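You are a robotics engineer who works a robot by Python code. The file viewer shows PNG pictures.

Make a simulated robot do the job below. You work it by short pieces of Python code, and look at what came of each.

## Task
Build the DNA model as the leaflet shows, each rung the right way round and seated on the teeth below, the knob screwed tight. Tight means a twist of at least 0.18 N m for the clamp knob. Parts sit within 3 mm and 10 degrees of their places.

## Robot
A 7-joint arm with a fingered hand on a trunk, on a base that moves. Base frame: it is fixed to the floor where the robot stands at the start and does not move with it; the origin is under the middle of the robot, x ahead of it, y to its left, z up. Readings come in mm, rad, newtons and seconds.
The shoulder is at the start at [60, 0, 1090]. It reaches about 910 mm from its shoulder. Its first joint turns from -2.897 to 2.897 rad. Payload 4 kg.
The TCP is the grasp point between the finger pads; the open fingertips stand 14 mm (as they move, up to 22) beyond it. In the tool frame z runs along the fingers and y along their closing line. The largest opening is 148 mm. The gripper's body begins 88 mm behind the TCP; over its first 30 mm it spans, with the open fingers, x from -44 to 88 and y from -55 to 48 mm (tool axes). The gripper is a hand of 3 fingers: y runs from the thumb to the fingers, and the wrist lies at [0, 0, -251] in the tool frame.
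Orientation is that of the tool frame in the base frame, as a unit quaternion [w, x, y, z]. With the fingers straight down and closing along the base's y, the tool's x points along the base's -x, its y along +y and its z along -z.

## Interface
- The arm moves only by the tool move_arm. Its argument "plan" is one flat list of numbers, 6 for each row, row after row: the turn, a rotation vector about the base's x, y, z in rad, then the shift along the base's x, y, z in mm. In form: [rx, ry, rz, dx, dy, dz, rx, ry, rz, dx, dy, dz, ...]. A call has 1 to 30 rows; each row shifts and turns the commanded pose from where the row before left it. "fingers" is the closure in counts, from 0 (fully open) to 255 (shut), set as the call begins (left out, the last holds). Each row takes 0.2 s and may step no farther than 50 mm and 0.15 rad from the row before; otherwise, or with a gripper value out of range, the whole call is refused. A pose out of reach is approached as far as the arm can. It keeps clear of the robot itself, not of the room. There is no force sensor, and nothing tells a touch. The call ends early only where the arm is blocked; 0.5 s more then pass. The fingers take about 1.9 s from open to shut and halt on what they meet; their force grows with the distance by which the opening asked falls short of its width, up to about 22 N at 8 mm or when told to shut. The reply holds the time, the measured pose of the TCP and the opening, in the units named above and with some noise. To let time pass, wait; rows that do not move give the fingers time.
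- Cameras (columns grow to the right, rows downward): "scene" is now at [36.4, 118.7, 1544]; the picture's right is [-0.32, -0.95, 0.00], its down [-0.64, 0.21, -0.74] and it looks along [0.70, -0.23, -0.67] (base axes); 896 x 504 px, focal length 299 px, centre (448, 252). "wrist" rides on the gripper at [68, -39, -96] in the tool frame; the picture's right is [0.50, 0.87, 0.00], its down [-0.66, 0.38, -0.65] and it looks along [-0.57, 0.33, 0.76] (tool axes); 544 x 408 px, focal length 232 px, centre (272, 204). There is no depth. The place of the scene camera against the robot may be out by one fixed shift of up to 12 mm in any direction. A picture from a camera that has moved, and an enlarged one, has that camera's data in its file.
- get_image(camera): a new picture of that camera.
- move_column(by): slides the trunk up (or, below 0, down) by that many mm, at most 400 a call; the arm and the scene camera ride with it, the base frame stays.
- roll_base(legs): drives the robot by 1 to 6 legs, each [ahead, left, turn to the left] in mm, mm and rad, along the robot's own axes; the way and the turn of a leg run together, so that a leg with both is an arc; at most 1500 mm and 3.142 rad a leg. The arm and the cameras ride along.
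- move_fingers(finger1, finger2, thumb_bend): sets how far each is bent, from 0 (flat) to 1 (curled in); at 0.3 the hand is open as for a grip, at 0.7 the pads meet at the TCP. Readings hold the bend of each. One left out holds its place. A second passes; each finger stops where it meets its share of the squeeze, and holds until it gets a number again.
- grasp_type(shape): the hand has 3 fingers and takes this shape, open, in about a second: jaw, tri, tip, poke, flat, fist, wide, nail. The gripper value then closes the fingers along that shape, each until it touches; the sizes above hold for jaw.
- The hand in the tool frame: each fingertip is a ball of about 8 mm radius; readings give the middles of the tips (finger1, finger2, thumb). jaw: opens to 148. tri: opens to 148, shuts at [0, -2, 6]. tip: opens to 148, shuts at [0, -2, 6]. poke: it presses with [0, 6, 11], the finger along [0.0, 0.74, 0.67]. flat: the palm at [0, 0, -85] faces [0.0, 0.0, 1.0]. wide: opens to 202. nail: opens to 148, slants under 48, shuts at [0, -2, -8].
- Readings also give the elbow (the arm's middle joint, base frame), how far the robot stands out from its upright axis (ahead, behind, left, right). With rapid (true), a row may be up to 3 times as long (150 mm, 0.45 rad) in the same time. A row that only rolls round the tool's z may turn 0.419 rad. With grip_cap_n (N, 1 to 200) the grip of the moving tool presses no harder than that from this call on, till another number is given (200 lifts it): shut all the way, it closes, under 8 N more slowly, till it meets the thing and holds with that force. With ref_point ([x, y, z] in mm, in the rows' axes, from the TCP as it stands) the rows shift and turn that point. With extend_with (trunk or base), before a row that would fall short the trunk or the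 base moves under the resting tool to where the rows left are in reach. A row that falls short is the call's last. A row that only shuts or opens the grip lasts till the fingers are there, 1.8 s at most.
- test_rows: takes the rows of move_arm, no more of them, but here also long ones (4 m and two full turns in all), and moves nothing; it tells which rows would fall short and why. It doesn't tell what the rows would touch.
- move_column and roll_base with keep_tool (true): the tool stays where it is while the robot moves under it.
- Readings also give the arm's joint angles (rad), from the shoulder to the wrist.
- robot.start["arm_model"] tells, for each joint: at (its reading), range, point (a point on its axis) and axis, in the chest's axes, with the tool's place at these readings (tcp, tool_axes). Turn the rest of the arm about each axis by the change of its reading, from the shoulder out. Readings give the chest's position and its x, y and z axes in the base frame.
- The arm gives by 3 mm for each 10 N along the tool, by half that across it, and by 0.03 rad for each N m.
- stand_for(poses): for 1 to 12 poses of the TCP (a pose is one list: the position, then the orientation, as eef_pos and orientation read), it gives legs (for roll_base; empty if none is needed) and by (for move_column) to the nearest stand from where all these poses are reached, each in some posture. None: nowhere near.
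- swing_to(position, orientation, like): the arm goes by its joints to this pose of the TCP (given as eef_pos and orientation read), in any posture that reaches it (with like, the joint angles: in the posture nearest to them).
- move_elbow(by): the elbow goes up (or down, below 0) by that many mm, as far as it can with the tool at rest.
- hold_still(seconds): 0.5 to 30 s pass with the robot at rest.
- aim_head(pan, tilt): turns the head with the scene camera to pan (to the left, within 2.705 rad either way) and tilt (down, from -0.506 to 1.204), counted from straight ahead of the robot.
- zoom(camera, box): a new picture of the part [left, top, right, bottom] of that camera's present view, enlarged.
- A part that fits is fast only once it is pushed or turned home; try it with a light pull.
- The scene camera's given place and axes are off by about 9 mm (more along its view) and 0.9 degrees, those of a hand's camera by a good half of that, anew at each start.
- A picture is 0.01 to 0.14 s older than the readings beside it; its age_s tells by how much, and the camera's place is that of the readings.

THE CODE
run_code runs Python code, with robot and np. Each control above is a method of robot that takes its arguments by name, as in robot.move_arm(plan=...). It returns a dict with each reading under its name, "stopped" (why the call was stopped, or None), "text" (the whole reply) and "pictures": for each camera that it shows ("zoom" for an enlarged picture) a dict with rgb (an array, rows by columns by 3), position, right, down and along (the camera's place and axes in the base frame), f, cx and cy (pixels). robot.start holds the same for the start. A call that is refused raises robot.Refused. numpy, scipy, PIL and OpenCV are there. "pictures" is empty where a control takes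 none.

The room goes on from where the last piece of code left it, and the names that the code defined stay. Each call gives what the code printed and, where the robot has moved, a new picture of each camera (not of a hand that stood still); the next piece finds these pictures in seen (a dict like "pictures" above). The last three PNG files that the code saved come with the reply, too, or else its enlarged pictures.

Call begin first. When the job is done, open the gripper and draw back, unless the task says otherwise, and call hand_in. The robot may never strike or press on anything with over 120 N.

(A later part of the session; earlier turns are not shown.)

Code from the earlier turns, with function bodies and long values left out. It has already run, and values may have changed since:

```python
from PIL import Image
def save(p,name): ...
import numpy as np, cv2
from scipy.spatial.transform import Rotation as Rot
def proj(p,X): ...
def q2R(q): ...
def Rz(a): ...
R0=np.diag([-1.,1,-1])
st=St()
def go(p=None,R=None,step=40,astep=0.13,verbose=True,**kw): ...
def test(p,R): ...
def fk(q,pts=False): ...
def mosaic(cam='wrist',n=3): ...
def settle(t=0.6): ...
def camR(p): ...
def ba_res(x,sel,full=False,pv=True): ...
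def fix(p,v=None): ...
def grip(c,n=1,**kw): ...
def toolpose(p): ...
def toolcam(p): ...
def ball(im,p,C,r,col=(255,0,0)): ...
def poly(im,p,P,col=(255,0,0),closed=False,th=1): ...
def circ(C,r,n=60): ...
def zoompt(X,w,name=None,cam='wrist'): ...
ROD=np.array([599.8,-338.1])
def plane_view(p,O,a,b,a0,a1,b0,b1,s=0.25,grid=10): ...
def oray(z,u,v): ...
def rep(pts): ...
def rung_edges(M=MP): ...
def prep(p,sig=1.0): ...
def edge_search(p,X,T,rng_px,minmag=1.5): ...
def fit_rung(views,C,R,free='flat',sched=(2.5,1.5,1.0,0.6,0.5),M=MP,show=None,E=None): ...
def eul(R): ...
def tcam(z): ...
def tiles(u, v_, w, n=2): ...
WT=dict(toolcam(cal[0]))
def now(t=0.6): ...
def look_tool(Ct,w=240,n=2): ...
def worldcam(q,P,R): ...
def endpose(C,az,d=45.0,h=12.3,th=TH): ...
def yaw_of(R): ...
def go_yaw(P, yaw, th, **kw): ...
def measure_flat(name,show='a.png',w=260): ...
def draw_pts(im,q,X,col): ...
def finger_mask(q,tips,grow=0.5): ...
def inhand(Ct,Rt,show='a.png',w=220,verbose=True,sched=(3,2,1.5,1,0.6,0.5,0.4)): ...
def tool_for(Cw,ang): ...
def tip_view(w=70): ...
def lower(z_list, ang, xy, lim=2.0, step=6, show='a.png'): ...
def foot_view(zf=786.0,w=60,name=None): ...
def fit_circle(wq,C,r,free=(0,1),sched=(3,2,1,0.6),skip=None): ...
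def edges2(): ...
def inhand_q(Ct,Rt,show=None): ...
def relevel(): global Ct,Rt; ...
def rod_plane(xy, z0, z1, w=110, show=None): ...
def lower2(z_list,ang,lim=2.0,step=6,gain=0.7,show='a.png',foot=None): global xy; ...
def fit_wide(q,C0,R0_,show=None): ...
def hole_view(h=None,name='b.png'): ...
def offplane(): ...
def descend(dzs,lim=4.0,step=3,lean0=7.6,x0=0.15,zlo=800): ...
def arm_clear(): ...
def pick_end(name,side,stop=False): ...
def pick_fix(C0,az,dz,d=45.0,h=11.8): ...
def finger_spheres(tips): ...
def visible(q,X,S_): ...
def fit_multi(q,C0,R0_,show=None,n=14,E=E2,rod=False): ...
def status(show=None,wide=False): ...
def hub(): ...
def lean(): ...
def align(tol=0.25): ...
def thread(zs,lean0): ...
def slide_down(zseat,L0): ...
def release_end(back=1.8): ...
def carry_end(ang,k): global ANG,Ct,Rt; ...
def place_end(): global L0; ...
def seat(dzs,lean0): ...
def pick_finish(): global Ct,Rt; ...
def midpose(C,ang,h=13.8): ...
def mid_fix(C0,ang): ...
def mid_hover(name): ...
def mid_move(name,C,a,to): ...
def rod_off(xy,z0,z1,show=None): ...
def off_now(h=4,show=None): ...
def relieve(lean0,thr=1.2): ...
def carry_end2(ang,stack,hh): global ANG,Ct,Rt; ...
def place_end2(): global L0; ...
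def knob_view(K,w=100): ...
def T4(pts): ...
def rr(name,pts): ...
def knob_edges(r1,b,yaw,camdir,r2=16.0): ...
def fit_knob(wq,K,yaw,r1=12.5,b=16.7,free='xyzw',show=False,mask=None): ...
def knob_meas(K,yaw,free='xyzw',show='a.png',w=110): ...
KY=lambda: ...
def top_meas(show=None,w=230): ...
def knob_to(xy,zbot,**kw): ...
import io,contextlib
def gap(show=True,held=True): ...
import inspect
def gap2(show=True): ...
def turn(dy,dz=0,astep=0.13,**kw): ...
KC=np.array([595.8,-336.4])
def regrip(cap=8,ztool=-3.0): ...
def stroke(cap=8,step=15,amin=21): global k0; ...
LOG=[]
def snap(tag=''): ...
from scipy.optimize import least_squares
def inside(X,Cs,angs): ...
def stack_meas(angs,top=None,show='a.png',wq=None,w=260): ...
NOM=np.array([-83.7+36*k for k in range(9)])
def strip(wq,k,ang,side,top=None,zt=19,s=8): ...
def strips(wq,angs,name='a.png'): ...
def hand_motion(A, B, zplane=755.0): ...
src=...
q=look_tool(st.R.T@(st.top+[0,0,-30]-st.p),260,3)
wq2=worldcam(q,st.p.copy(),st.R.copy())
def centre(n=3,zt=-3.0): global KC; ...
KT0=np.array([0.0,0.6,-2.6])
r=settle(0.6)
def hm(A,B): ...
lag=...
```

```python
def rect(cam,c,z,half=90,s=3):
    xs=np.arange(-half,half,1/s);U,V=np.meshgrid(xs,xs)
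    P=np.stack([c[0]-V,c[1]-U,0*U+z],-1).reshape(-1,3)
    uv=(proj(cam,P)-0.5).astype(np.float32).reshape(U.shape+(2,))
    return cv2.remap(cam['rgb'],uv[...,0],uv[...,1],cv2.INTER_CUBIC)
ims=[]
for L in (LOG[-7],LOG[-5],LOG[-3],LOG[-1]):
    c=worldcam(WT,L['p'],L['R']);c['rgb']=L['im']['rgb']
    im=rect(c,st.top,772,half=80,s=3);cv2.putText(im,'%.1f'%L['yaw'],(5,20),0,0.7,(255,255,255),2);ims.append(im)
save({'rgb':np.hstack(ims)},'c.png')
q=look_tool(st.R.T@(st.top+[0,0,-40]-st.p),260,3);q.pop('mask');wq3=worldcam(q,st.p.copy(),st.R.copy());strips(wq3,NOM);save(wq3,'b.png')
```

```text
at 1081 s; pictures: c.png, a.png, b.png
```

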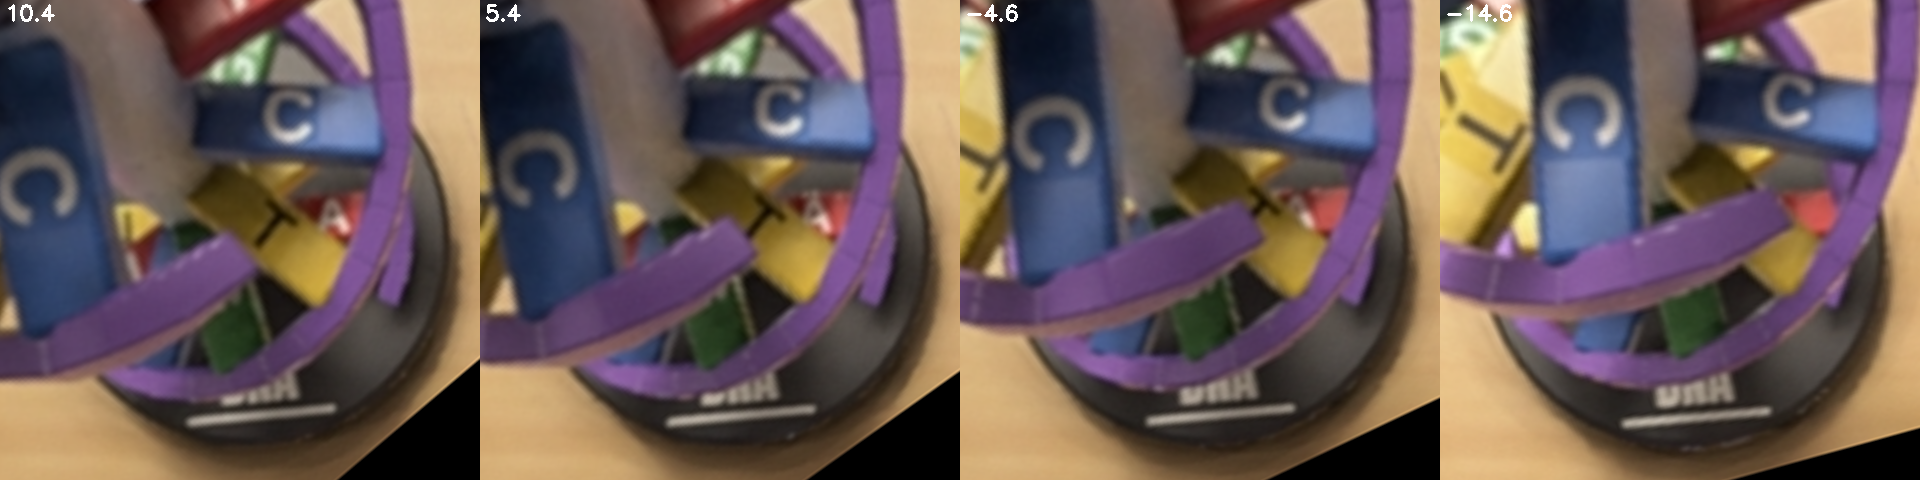

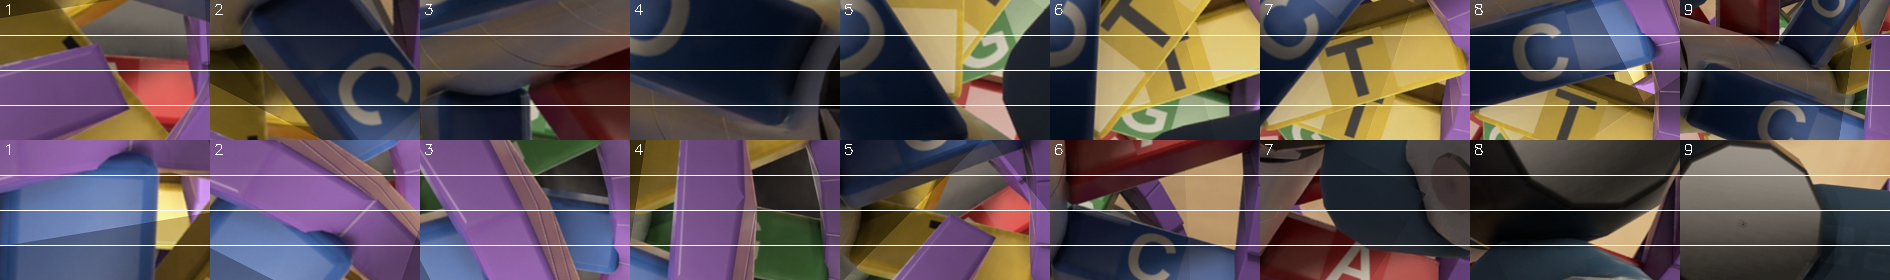

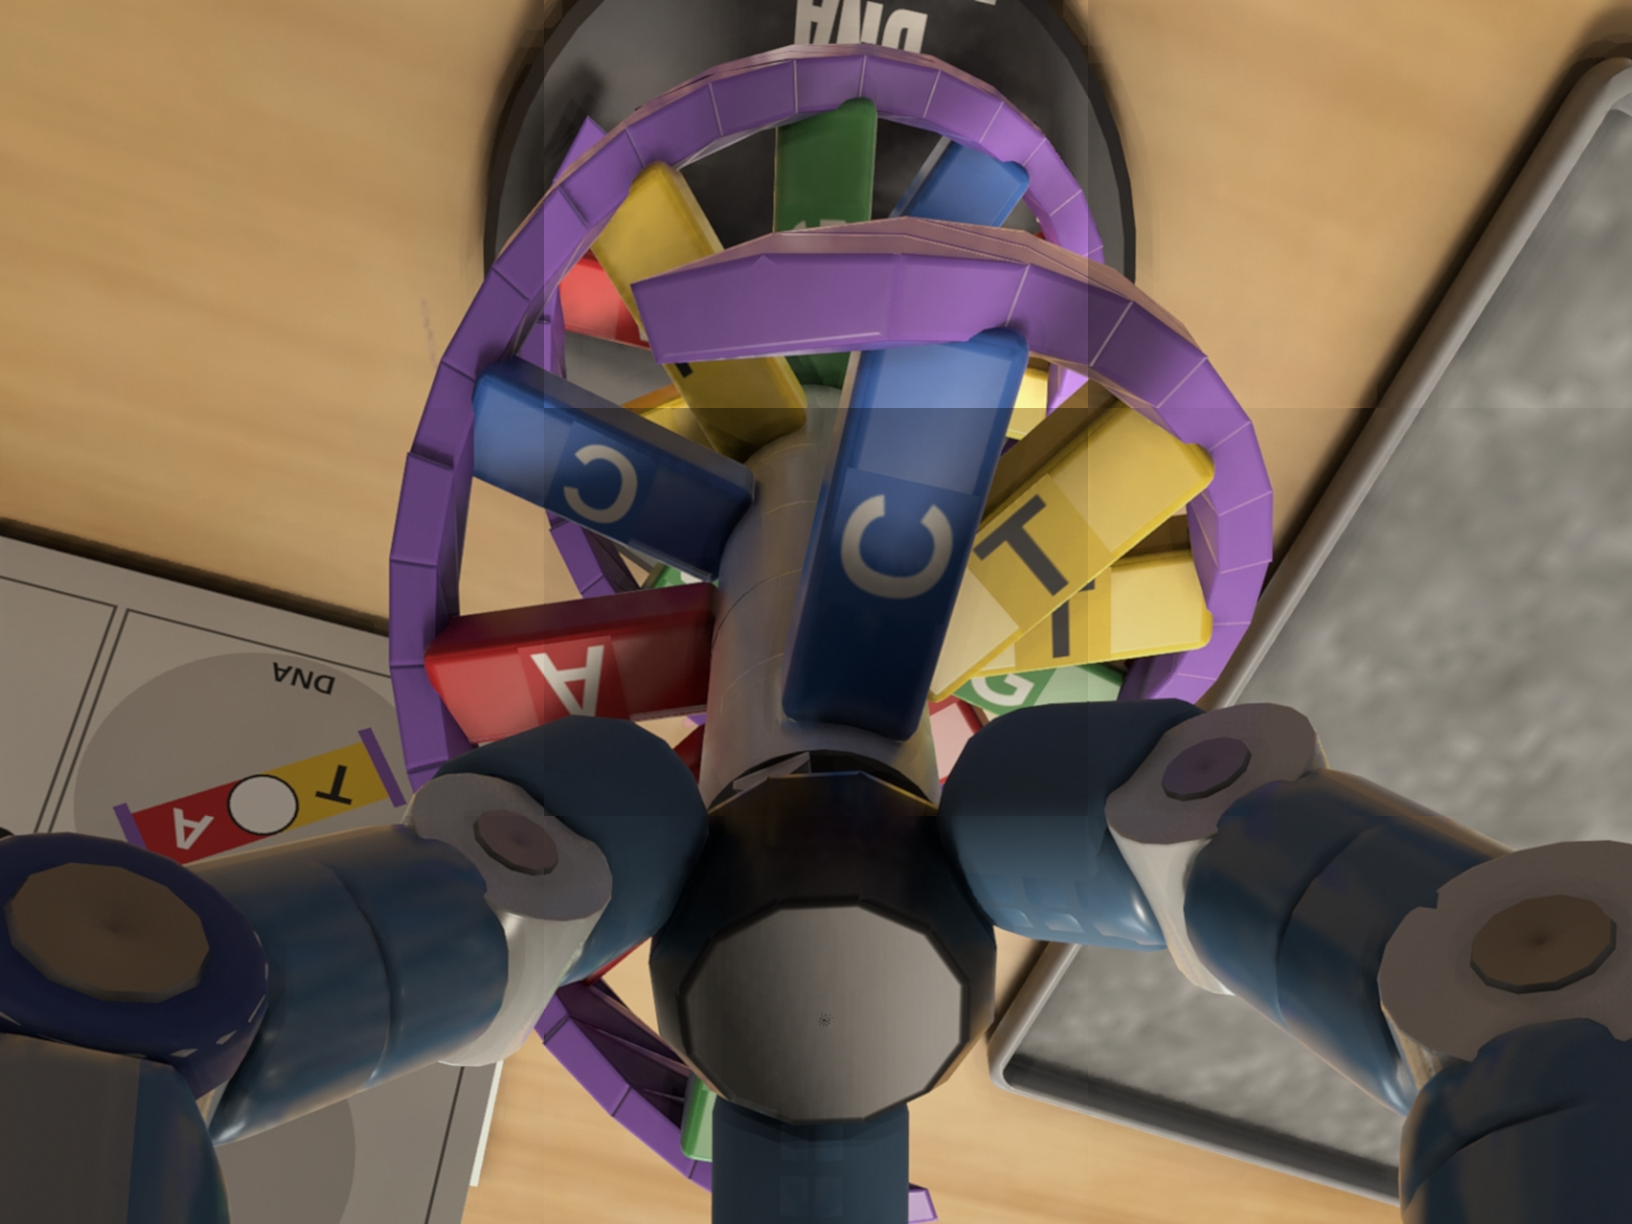

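```python
def depth_pts(c,uv):
    D=np.array(c['along'])[None]+np.outer((uv[:,0]-c['cx'])/c['f'],c['right'])+np.outer((uv[:,1]-c['cy'])/c['f'],c['down']);o=c['position']
    tt=(755-o[2])/np.minimum(D[:,2],-1e-3);X=o+tt[:,None]*D
    ok=(X[:,0]>520)&(X[:,0]<950)&(X[:,1]>-360)&(X[:,1]<150)|((X[:,0]>520)&(X[:,0]<690)&(X[:,1]>-650)&(X[:,1]<150))
    return X,ok
def hm2(A,B,verbose=False):
    ca=worldcam(WT,A['p'],A['R']);cb=worldcam(WT,B['p'],B['R'])
    a=cv2.cvtColor(A['im']['rgb'],cv2.COLOR_RGB2GRAY);b=cv2.cvtColor(B['im']['rgb'],cv2.COLOR_RGB2GRAY)
    m=np.full(a.shape,255,np.uint8);m[310:]=0;m[130:,70:480]=0;m[0:230,195:365]=0;m[290:,60:490]=0;m[:6]=0;m[:,:6]=0;m[:,-6:]=0
    U,V=np.meshgrid(np.arange(544)+0.5,np.arange(408)+0.5);X,ok=depth_pts(cb,np.c_[U.ravel(),V.ravel()])
    uv=(proj(ca,X)-0.5).astype(np.float32).reshape(408,544,2)
    aw=cv2.remap(a,uv[...,0],uv[...,1],cv2.INTER_CUBIC);mw=cv2.remap(m,uv[...,0],uv[...,1],cv2.INTER_NEAREST)&m&(ok.reshape(408,544)*255).astype(np.uint8)
    mw=cv2.erode(mw,np.ones((9,9),np.uint8))
    hp=lambda g:np.clip(128+6*(cv2.GaussianBlur(g.astype(np.float32),(0,0),0.9)-cv2.GaussianBlur(g.astype(np.float32),(0,0),5)),0,255).astype(np.uint8)
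    aw,b=hp(aw),hp(b)
    p=cv2.goodFeaturesToTrack(aw,400,0.01,5,mask=mw)
    q,s,e=cv2.calcOpticalFlowPyrLK(aw,b,p,None,winSize=(17,17),maxLevel=1)
    p2,s2,e=cv2.calcOpticalFlowPyrLK(b,aw,q,None,winSize=(17,17),maxLevel=1)
    k=(s[:,0]>0)&(np.linalg.norm((p2-p)[:,0],axis=1)<0.15);p=p[k,0]+0.5;q=q[k,0]+0.5
    X,_=depth_pts(cb,p)
    def res(v):
        Rr=Rot.from_rotvec(v[:3]/1000).as_matrix();c=worldcam(WT,B['p']+v[3:],Rr@B['R'])
        return np.r_[(proj(c,X)-q).ravel(),v[3:]*0.1]
    s=least_squares(res,np.zeros(6),loss='cauchy',f_scale=0.15)
    if verbose: print('yaw %.1f->%.1f n'%(A['yaw'],B['yaw']),len(p),'turn mrad',s.x[:3].round(2),'shift',s.x[3:].round(2),'res',np.median(abs(s.fun)).round(3))
    return s.x
for i in range(-7,-1): hm2(LOG[i],LOG[i+1],True)
for L in LOG[-7:]:
    print(L['yaw'],np.round(fk(L['j'])[0],1) if False else '',L['j'][6])
```

```text
yaw 10.4->10.4 n 57 turn mrad [0.76 0.2  0.45] shift [ 0.08 -0.32 -0.34] res 0.089
yaw 10.4->5.4 n 18 turn mrad [ 0.16 -0.81  3.15] shift [-0.16  0.32  0.39] res 0.102
yaw 5.4->0.4 n 40 turn mrad [  5.55 -21.19   4.64] shift [-5.31 -1.23 -0.28] res 0.128
yaw 0.4->-4.6 n 50 turn mrad [-2.98  3.13 -5.54] shift [0.5  0.34 0.34] res 0.085
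yaw -4.6->-9.6 n 110 turn mrad [-1.34  2.7   0.1 ] shift [ 0.4  -0.26  0.2 ] res 0.072
yaw -9.6->-14.6 n 183 turn mrad [-3.07 -6.55  2.21] shift [-0.53  0.18  0.2 ] res 0.058
10.400000000000006  -2.388
10.400000000000006  -2.388
5.400000000000006  -2.3096666666666668
0.4000000000000057  -2.232
-4.599999999999994  -2.147
-9.599999999999994  -2.066
-14.599999999999994  -1.99
at 1081 s; pictures: none, as the robot has not moved
```

```python
def bar_angle(L=None):
    # direction of the white bar on the stand's foot (world degrees from -y), from a sharp wrist zoom
    c0=st.top[:2]+Rz(6)[:2,:2]@[-62,0]
    uv=proj(WT,st.R.T@(np.r_[c0,772]-st.p));z=tiles(uv[0],uv[1],100,1);c=worldcam(tcam(z),st.p.copy(),st.R.copy())
    im=rect(c,c0,772,half=40,s=5);g=im.astype(float);w=(g.min(2)>110)&(g.max(2)-g.min(2)<45)
    n,lab,stt,_=cv2.connectedComponentsWithStats(w.astype(np.uint8))
    best=None
    for i in range(1,n):
        if stt[i,2]>120 and stt[i,4]<6000:
            y,x=np.nonzero(lab==i);k=np.polyfit(x,y,1)
            if np.std(y-np.polyval(k,x))<6: best=-np.degrees(np.arctan(k[0]))
    return best
print('bar',bar_angle())
for i in range(6):
    turn(-5,0,astep=0.03,verbose=False); st.topang-=1; g,a=gap2(); b=bar_angle();print('   bar',b)
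    if abs(st.kyaw%30-15.4)>7 or (b is not None and b<3): break
```

```text
bar None
cmd z 1007.0 yaw -19.6 gap_c 47.02 side [-0.01  0.06] rung [ 595.96 -337.77  962.53] ang 3.45 knob in tool [-0.05  1.61 -2.59] kyaw 17.9 (55, 58) (49, 56, 0.1)
   bar None
cmd z 1007.0 yaw -24.6 gap_c 46.80 side [-0.04  0.29] rung [ 596.2  -337.98  962.38] ang 3.30 knob in tool [-0.15  1.72 -2.23] kyaw 17.7 (53, 56) (44, 52, 0.069)
   bar 5.311581113980983
cmd z 1007.0 yaw -29.6 gap_c 47.30 side [-0.01  0.26] rung [ 596.79 -338.15  961.7 ] ang 3.11 knob in tool [-0.68  1.86 -2.04] kyaw 17.6 (50, 60) (41, 48, 0.06)
   bar 5.187160393802624
cmd z 1007.0 yaw -34.6 gap_c 47.26 side [0.01 0.31] rung [ 596.45 -338.07  962.  ] ang 2.77 knob in tool [-0.23  1.84 -2.3 ] kyaw 19.5 (51, 60) (39, 42, 0.094)
   bar 5.158648859445182
cmd z 1007.0 yaw -39.6 gap_c 46.41 side [0.03 0.21] rung [ 595.96 -337.91  962.65] ang 1.97 knob in tool [ 0.29  1.61 -2.11] kyaw 22.1 (53, 60) (35, 41, 0.086)
   bar 5.276448426827362
cmd z 1007.0 yaw -44.6 gap_c 46.50 side [-0.   -0.01] rung [ 596.12 -337.67  963.08] ang 2.30 knob in tool [ 0.29  1.69 -2.63] kyaw 18.2 (53, 58) (33, 38, 0.07)
   bar 5.16669624725352
at 1089 s; pictures: scene, wrist, b.png, a.png
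```

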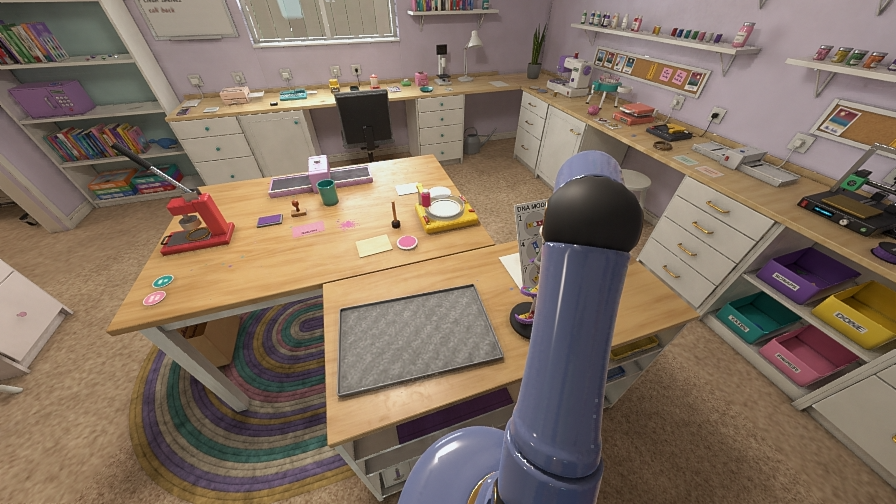

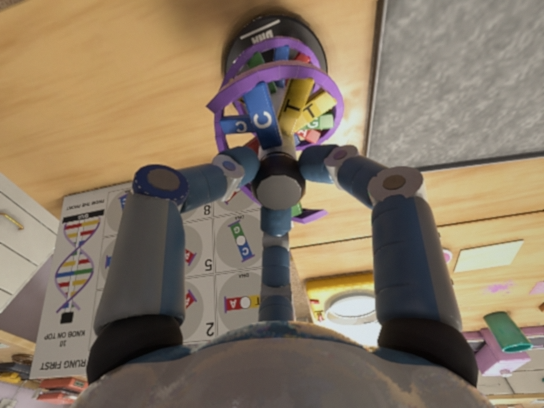

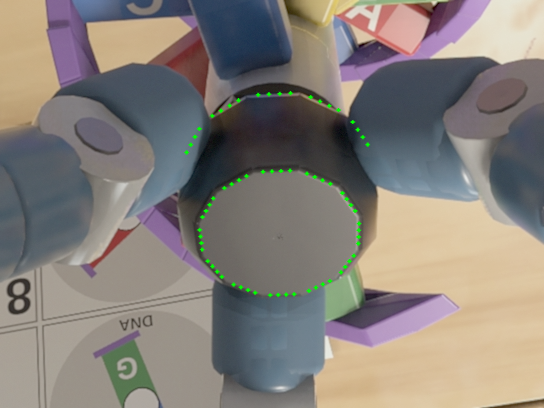

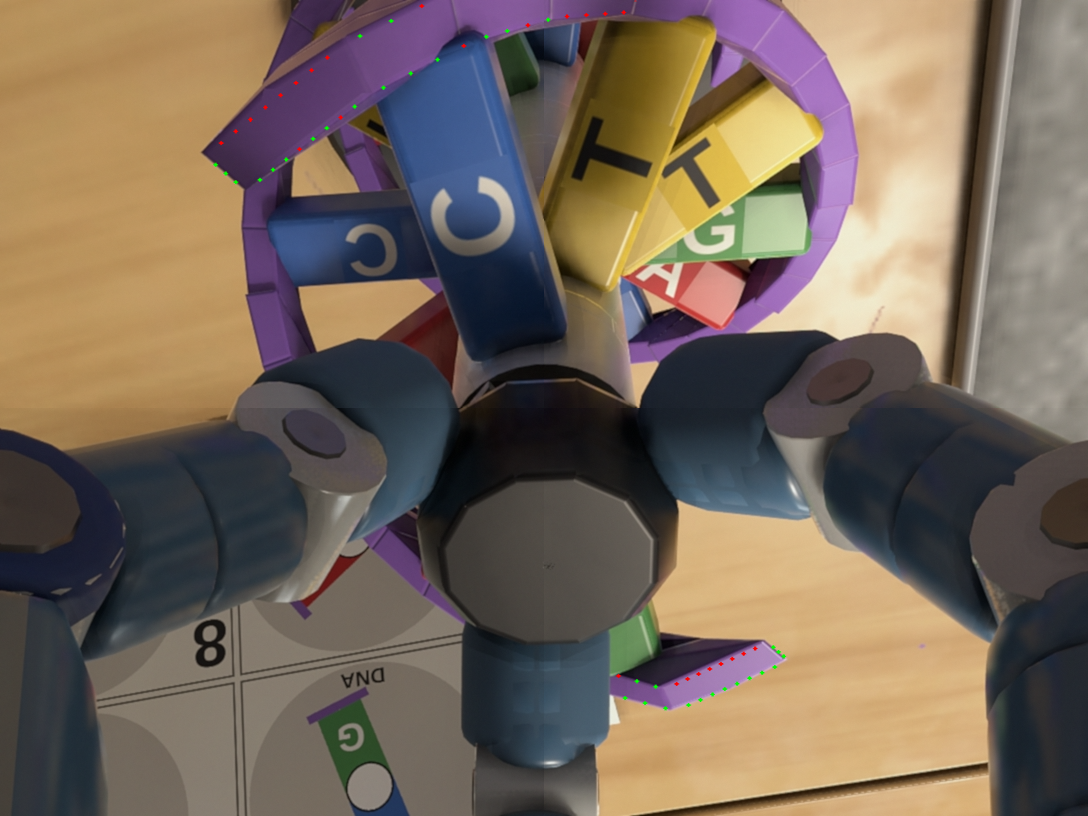

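```python
snap('held')
r=grip(175,n=4); r=settle(0.6); st.tips=np.array(r['fingertips'],float)
snap('released');hand_motion(LOG[-2],LOG[-1])
gap2(False)
st.KNOBYAW=st.kyaw+st.yaw; st.Pk=st.p.copy()
go(st.p+[0,0,70],verbose=False)
go([560,-120,1090],verbose=False)
def scene_stack(name='c.png',zs=(985,915,845),w=40):
    ims=[]
    for z in zs:
        q=zoompt(np.r_[ROD,z],w,cam='scene');ims.append(q['rgb'])
    save({'rgb':np.vstack(ims)},name)
scene_stack()
q=zoompt(np.r_[ROD,890],150,name='d.png',cam='scene')
```

```text
held -44.599999999999994 j [ 0.513  0.561 -0.182  1.44   0.106  1.15  -1.506] tips [[18.4, 11.6, 5.9], [-18.1, 11.3, 4.8], [-0.2, -20.1, 6.2]]
released -44.599999999999994 j [ 0.511  0.562 -0.183  1.438  0.108  1.15  -1.503] tips [[26.7, 15.9, 6.0], [-27.0, 15.2, 5.7], [0.0, -31.8, 6.0]]
n 66 turn mrad [-0.03 -0.01 -1.51] shift [ 0.62 -0.33  0.52] res 0.289
cmd z 1007.0 yaw -44.6 gap_c 46.81 side [0.08 0.37] rung [ 596.62 -338.09  961.  ] ang 2.88 knob in tool [-0.16  2.06 -0.86] kyaw 19.1 (54, 65) (35, 40, 0.056)
at 1098 s; pictures: scene, wrist, c.png, d.png
```

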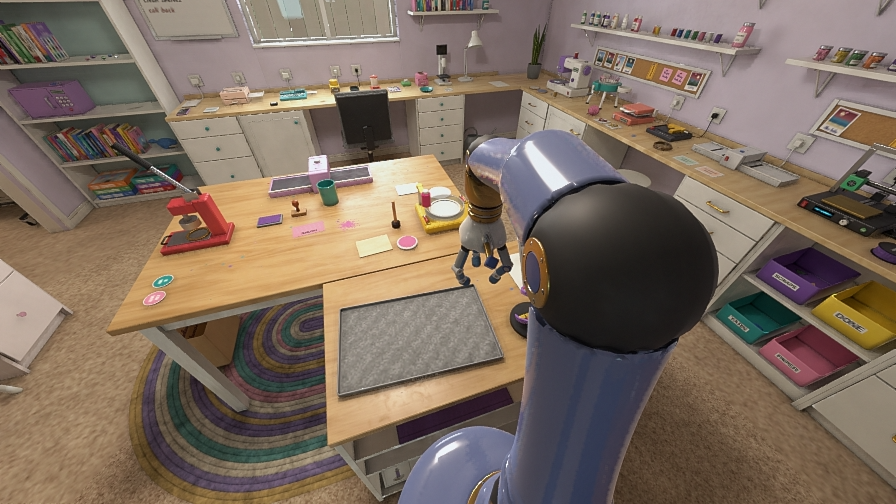

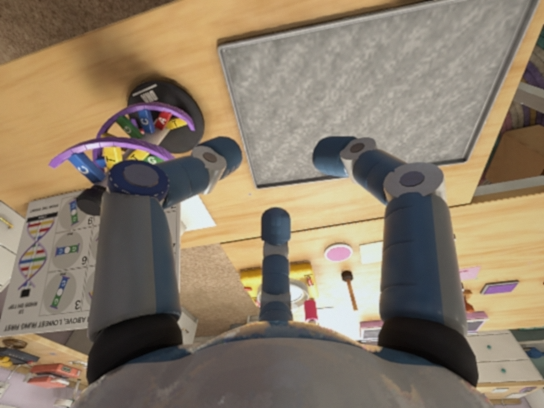

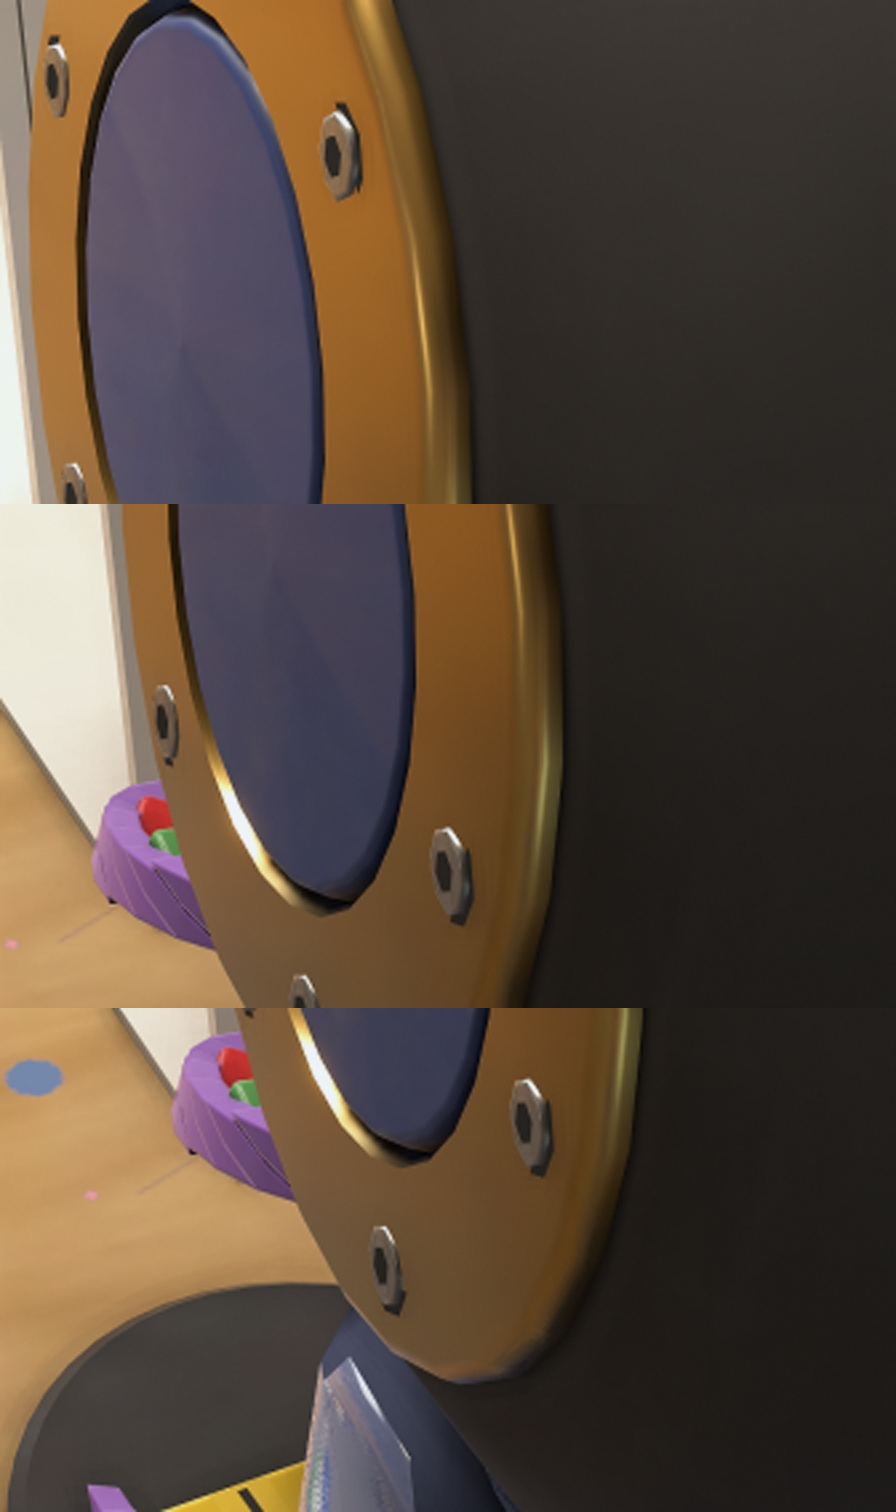

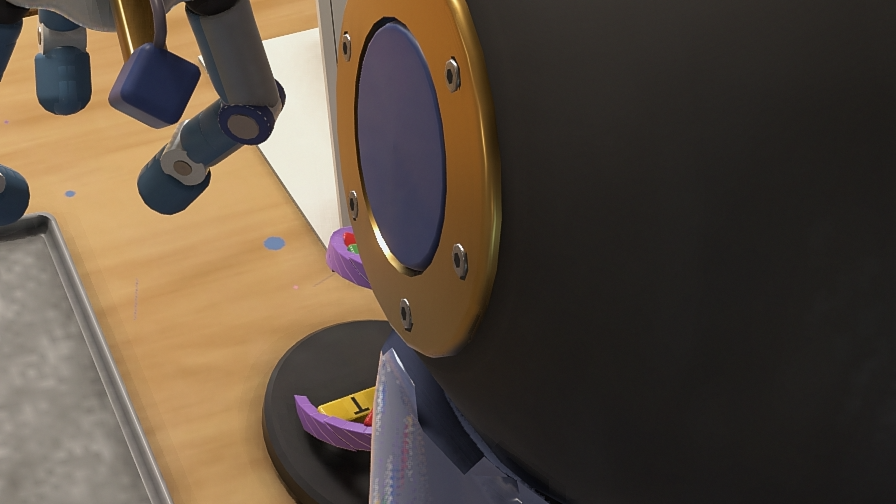

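```python
go([690,20,1000],verbose=True)
scene_stack()
q=zoompt(np.r_[ROD,890],150,name='d.png',cam='scene')
```

```text
err [ 1.9  0.3 -0.7] ang [ 0.019 -0.256 -0.067] j [-0.068, 0.548, 0.044, 1.477, -0.024, 1.115, -0.675] open 44.6 chest z 1091.3
at 1100 s; pictures: scene, wrist, c.png, d.png
```

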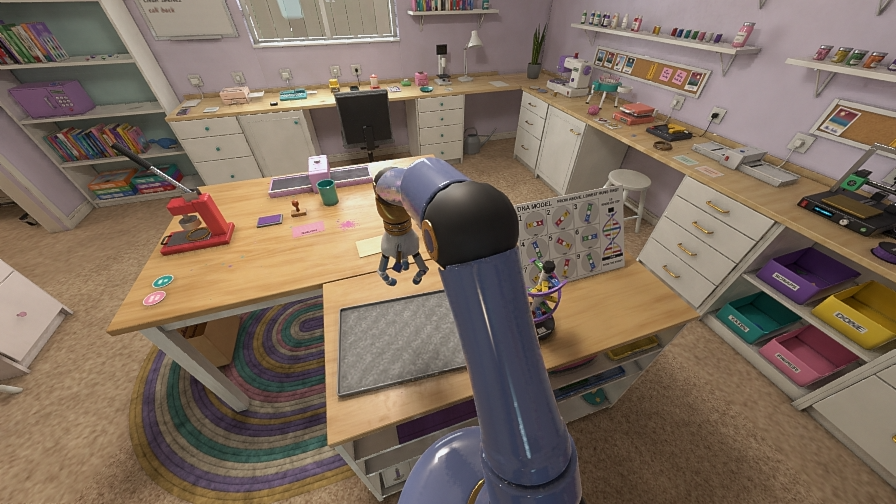

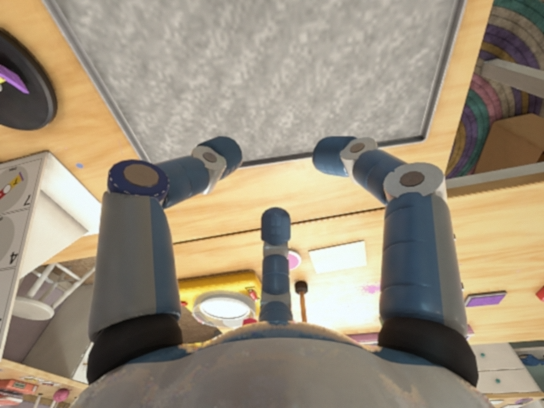

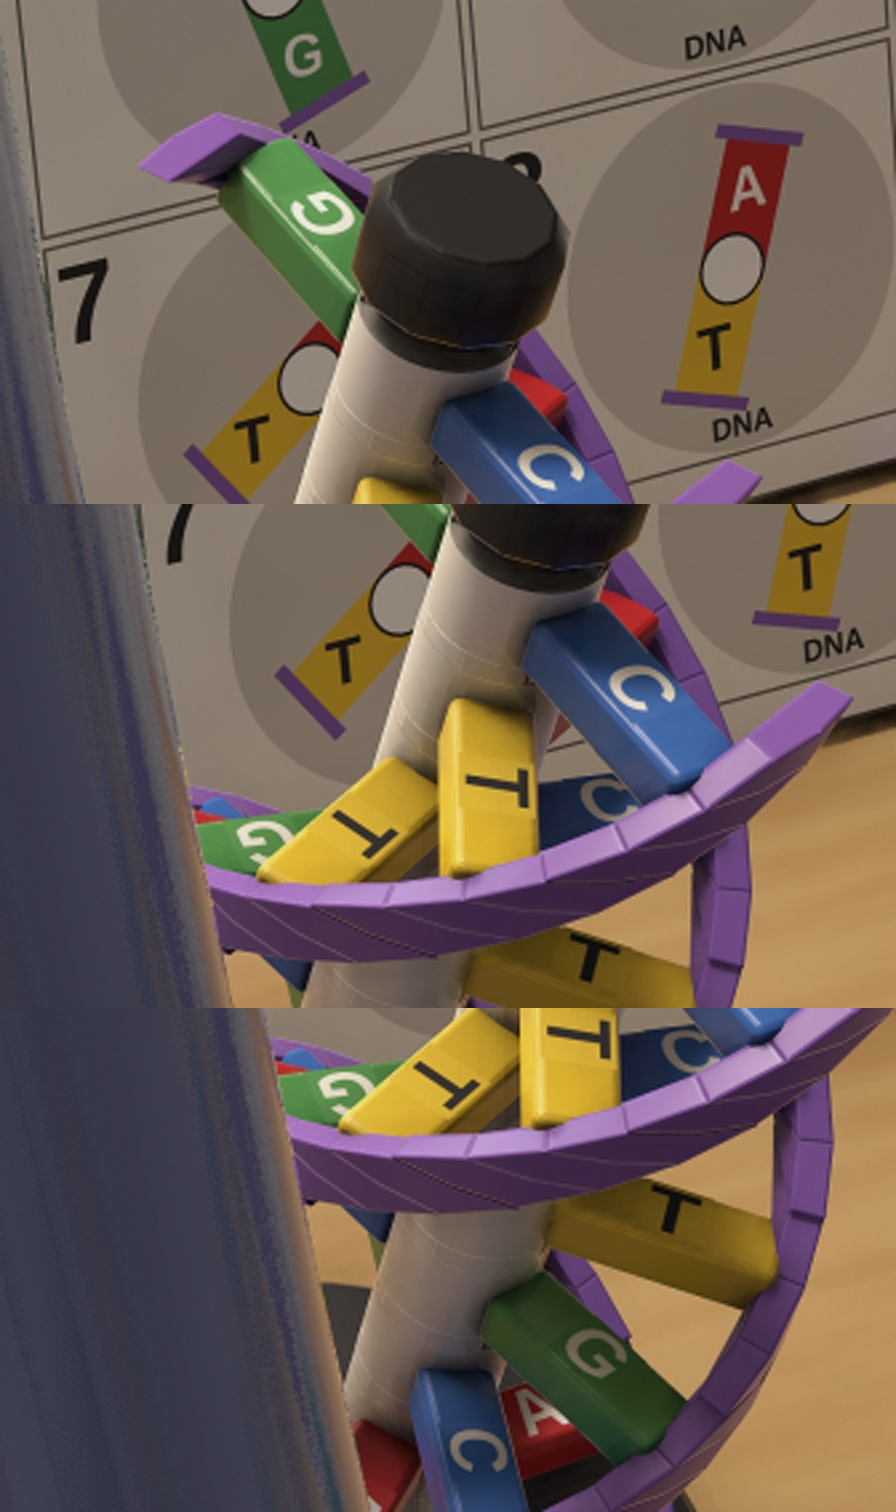

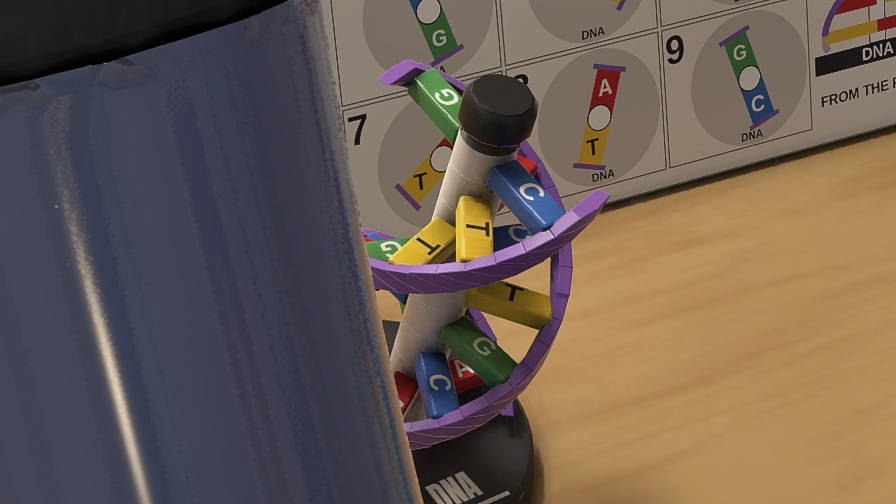

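```python
def to_knob(yaw,cap=8):
    st.yaw=yaw;R=Rz(yaw)@R0
    go([st.p[0],st.p[1],max(st.p[2],1075)],verbose=False)
    go([st.Pk[0],st.Pk[1],1075],R,verbose=False)
    r=grip(175,n=2);st.tips=np.array(r['fingertips'],float)
    go([st.Pk[0],st.Pk[1],1040],verbose=False)
    Ct=st.top.copy()
    with contextlib.redirect_stdout(io.StringIO()):
        f=knob_meas(st.top+[0,0,47],st.KNOBYAW,free='xyw',w=150,show=None)
    print('knob',f['K'].round(2),f['yaw']%30,f['q'])
    d=f['K'][:2]-st.top[:2]
    go([f['K'][0]-(R@KT0)[0],f['K'][1]-(R@KT0)[1],1008],step=15,verbose=False)
    st.kyaw=st.KNOBYAW-yaw
    centre(4)
    r=grip(255,n=4,grip_cap_n=cap); r=settle(0.6); st.tips=np.array(r['fingertips'],float)
    return gap2()
to_knob(-10.5)
```

```text
knob [ 593.29 -337.86 1011.  ] 5.051614099162483 (33, 68)
cmd z 1008.0 yaw -10.5 gap_c 47.04 side [-0.28  0.71] rung [ 595.21 -337.79  961.53] ang 3.34 knob in tool [-1.48  1.66 -0.57] kyaw 15.4 (53, 65) (41, 48, 0.097)
off [-1.88  0.41  2.47]
cmd z 1005.5 yaw -10.5 gap_c 47.03 side [-0.21  0.53] rung [ 595.25 -337.53  962.39] ang 3.51 knob in tool [ 0.31  1.35 -3.88] kyaw 15.5 (52, 63) (57, 63, 0.076)
off [ 0.01  0.27 -0.85]
cmd z 1005.5 yaw -10.5 gap_c 46.41 side [ 0.05 -0.13] rung [ 594.9  -337.22  963.4 ] ang 4.02 knob in tool [ 0.34  0.99 -4.28] kyaw 16.2 (31, 52) (48, 51, 0.068)
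at 1110 s; pictures: scene, wrist, b.png, a.png
```

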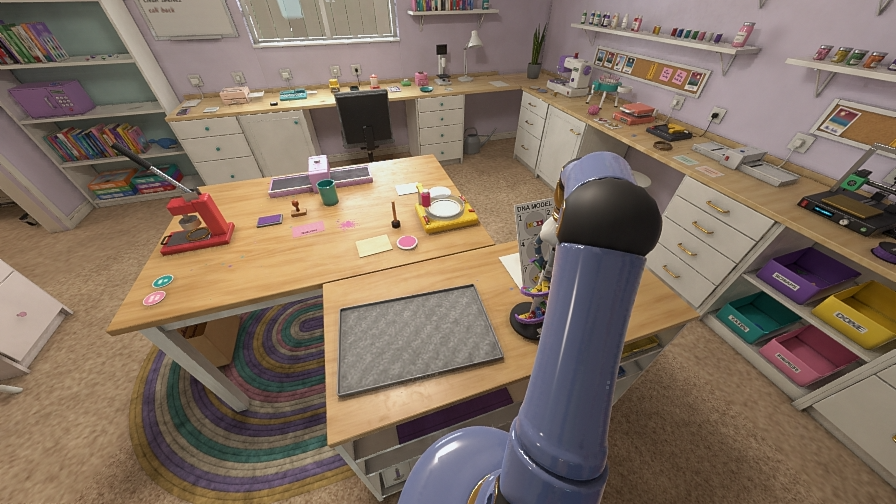

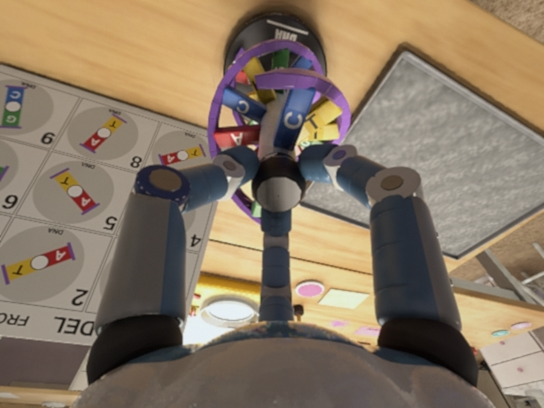

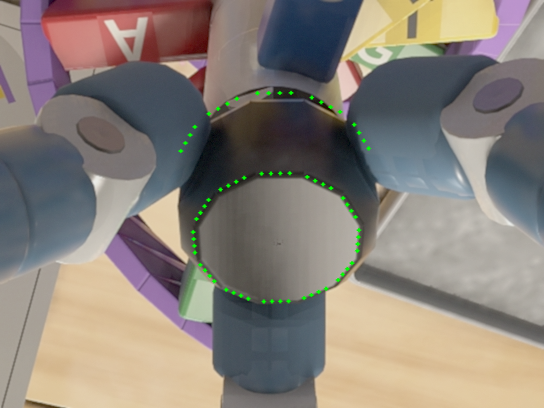

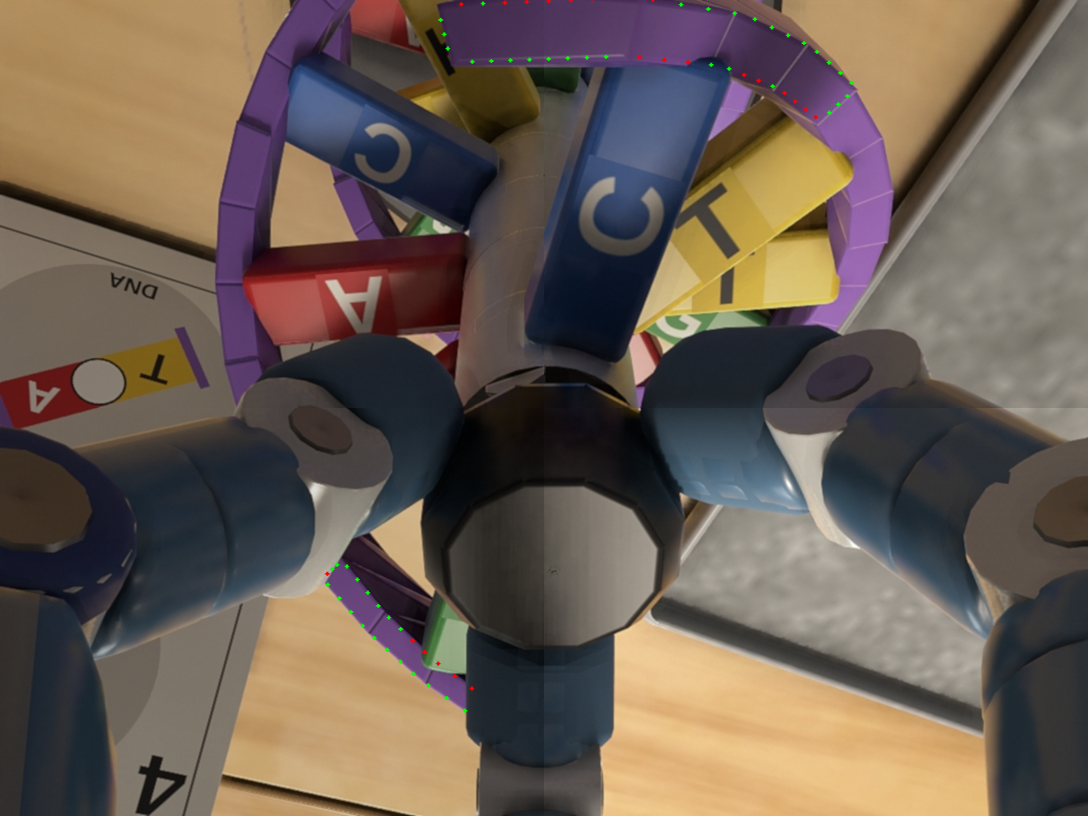

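```python
KT0=np.array([0.1,0.9,-3.3]);st.Kt=KT0.copy();KC=(st.p+st.R@np.r_[KT0[:2],0])[:2].copy()
st.b0=bar_angle();print('bar',st.b0)
KIM=[]
def tstep(d=6,n=6,kmax=7):
    k0=st.kyaw%30
    for i in range(n):
        turn(-d,0,astep=0.03,verbose=False); g,a=gap2(); b=bar_angle()
        KIM.append(np.array(Image.open('b.png').convert('RGB'))[40:340,120:430])
        print('   bar',None if b is None else round(b,2),'j7',st.last['joint angles'][6],'yawerr %.2f'%np.degrees(Rot.from_matrix(q2R(st.last['orientation'])@st.R.T).as_rotvec()[2]))
        dk=(st.kyaw-k0+10)%30-10
        if dk>kmax or (b is not None and b<3): break
    save({'rgb':np.hstack(KIM[-6:])},'c.png')
from PIL import Image
tstep(6,8)
```

```text
bar None
cmd z 1005.5 yaw -16.5 gap_c 46.72 side [-0.13  0.46] rung [ 595.2  -337.19  962.53] ang 2.65 knob in tool [ 0.4   1.59 -3.72] kyaw 20.4 (54, 56) (52, 55, 0.134)
   bar None j7 -1.946 yawerr 0.29
cmd z 1005.5 yaw -22.5 gap_c 47.52 side [-0.09  0.51] rung [ 594.74 -337.45  962.84] ang 2.19 knob in tool [ 0.78  1.21 -4.83] kyaw 19.0 (46, 59) (43, 47, 0.046)
   bar 5.13 j7 -1.852 yawerr 0.13
cmd z 1005.5 yaw -28.5 gap_c 47.15 side [-0.03  0.52] rung [ 595.97 -337.31  961.97] ang 2.07 knob in tool [-0.25  1.88 -3.58] kyaw 18.2 (52, 59) (51, 55, 0.081)
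   bar 5.28 j7 -1.751 yawerr -0.10
cmd z 1005.5 yaw -34.5 gap_c 47.23 side [0.03 0.78] rung [ 595.73 -337.86  961.93] ang 2.30 knob in tool [-0.16  1.57 -3.63] kyaw 19.2 (51, 60) (39, 42, 0.075)
   bar 5.1 j7 -1.655 yawerr 0.06
cmd z 1005.5 yaw -40.5 gap_c 46.27 side [0. 0.] rung [ 595.74 -336.88  962.94] ang 1.68 knob in tool [ 0.05  1.73 -3.68] kyaw 18.7 (54, 57) (33, 40, 0.073)
   bar 5.24 j7 -1.557 yawerr -0.10
cmd z 1005.5 yaw -46.5 gap_c 46.42 side [0.02 0.06] rung [ 595.27 -337.16  962.63] ang 1.49 knob in tool [ 0.29  1.25 -3.52] kyaw 19.3 (53, 56) (37, 40, 0.092)
   bar 4.98 j7 -1.461 yawerr 0.09
cmd z 1005.5 yaw -52.5 gap_c 46.61 side [0.04 0.12] rung [ 595.31 -337.36  962.16] ang 1.26 knob in tool [ 0.18  1.2  -3.24] kyaw 19.1 (53, 59) (40, 45, 0.07)
   bar 4.83 j7 -1.368 yawerr 0.14
cmd z 1005.5 yaw -58.5 gap_c 46.56 side [-0.11 -0.22] rung [ 595.26 -336.94  962.42] ang 1.27 knob in tool [ 0.38  1.05 -3.44] kyaw 19.6 (54, 58) (43, 50, 0.07)
   bar 5.02 j7 -1.269 yawerr -0.17
at 1123 s; pictures: scene, wrist, b.png, a.png, c.png
```

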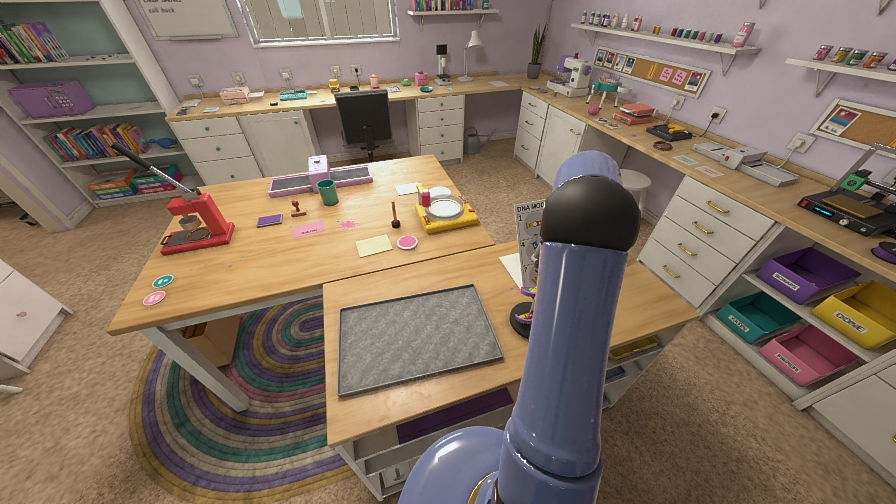

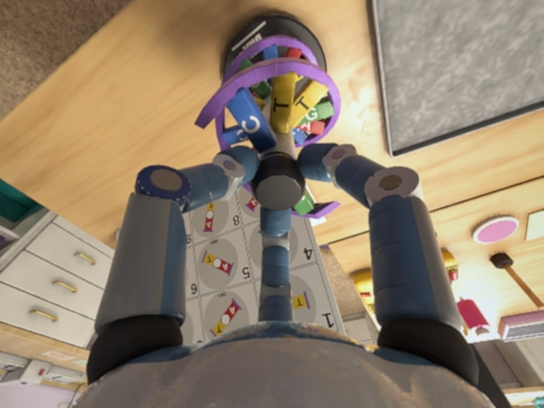

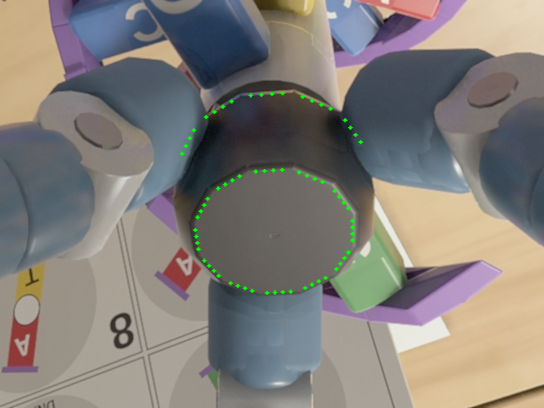

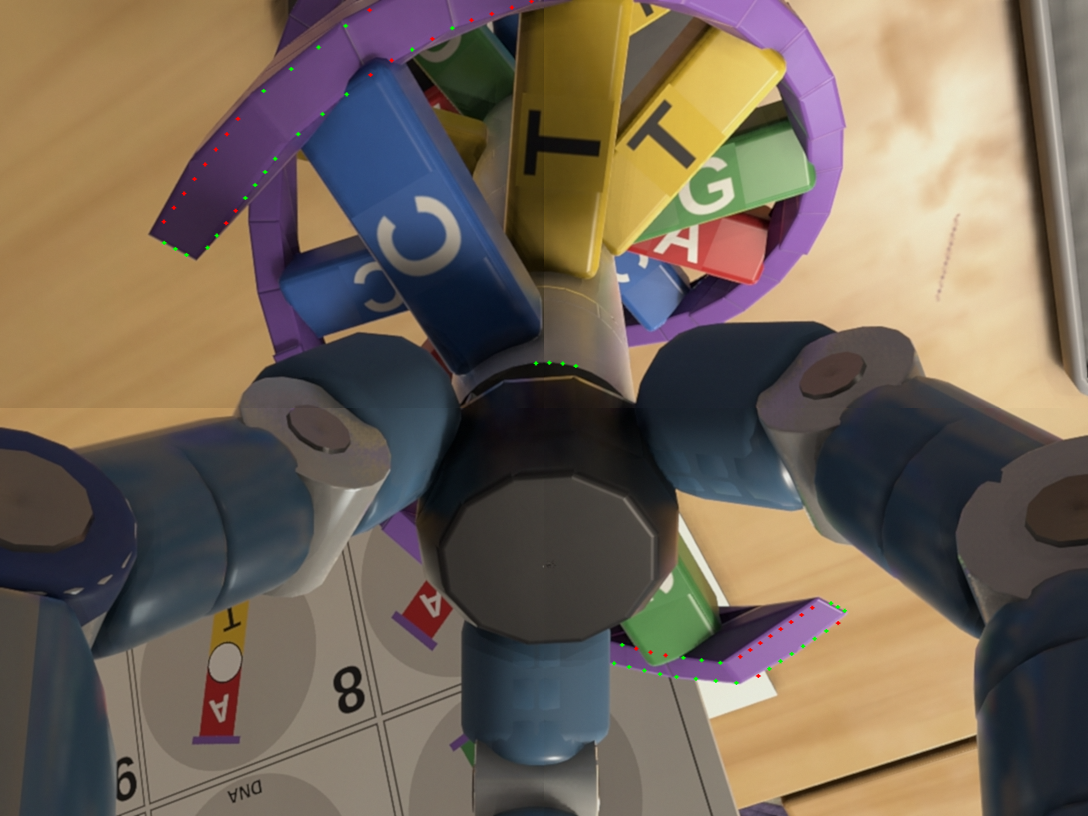

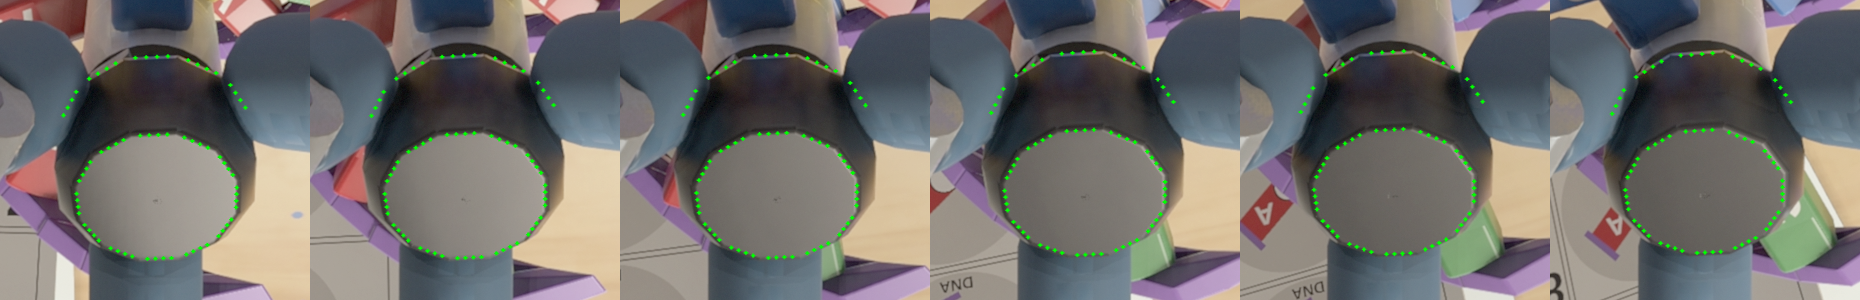

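```python
tstep(8,10,kmax=4)
```

```text
cmd z 1005.5 yaw -66.5 gap_c 47.54 side [0.29 0.42] rung [ 595.18 -337.72  960.95] ang 0.46 knob in tool [ 0.14  1.25 -2.95] kyaw 20.8 (52, 56) (53, 57, 0.049)
   bar 4.85 j7 -1.143 yawerr 0.07
cmd z 1005.5 yaw -74.5 gap_c 45.67 side [0.2  0.22] rung [ 595.23 -336.61  963.24] ang -0.29 knob in tool [ 1.08  1.44 -3.38] kyaw 24.1 (49, 59) (50, 55, 0.046)
   bar 3.44 j7 -1.016 yawerr 0.19
at 1127 s; pictures: scene, wrist, b.png, a.png, c.png
```

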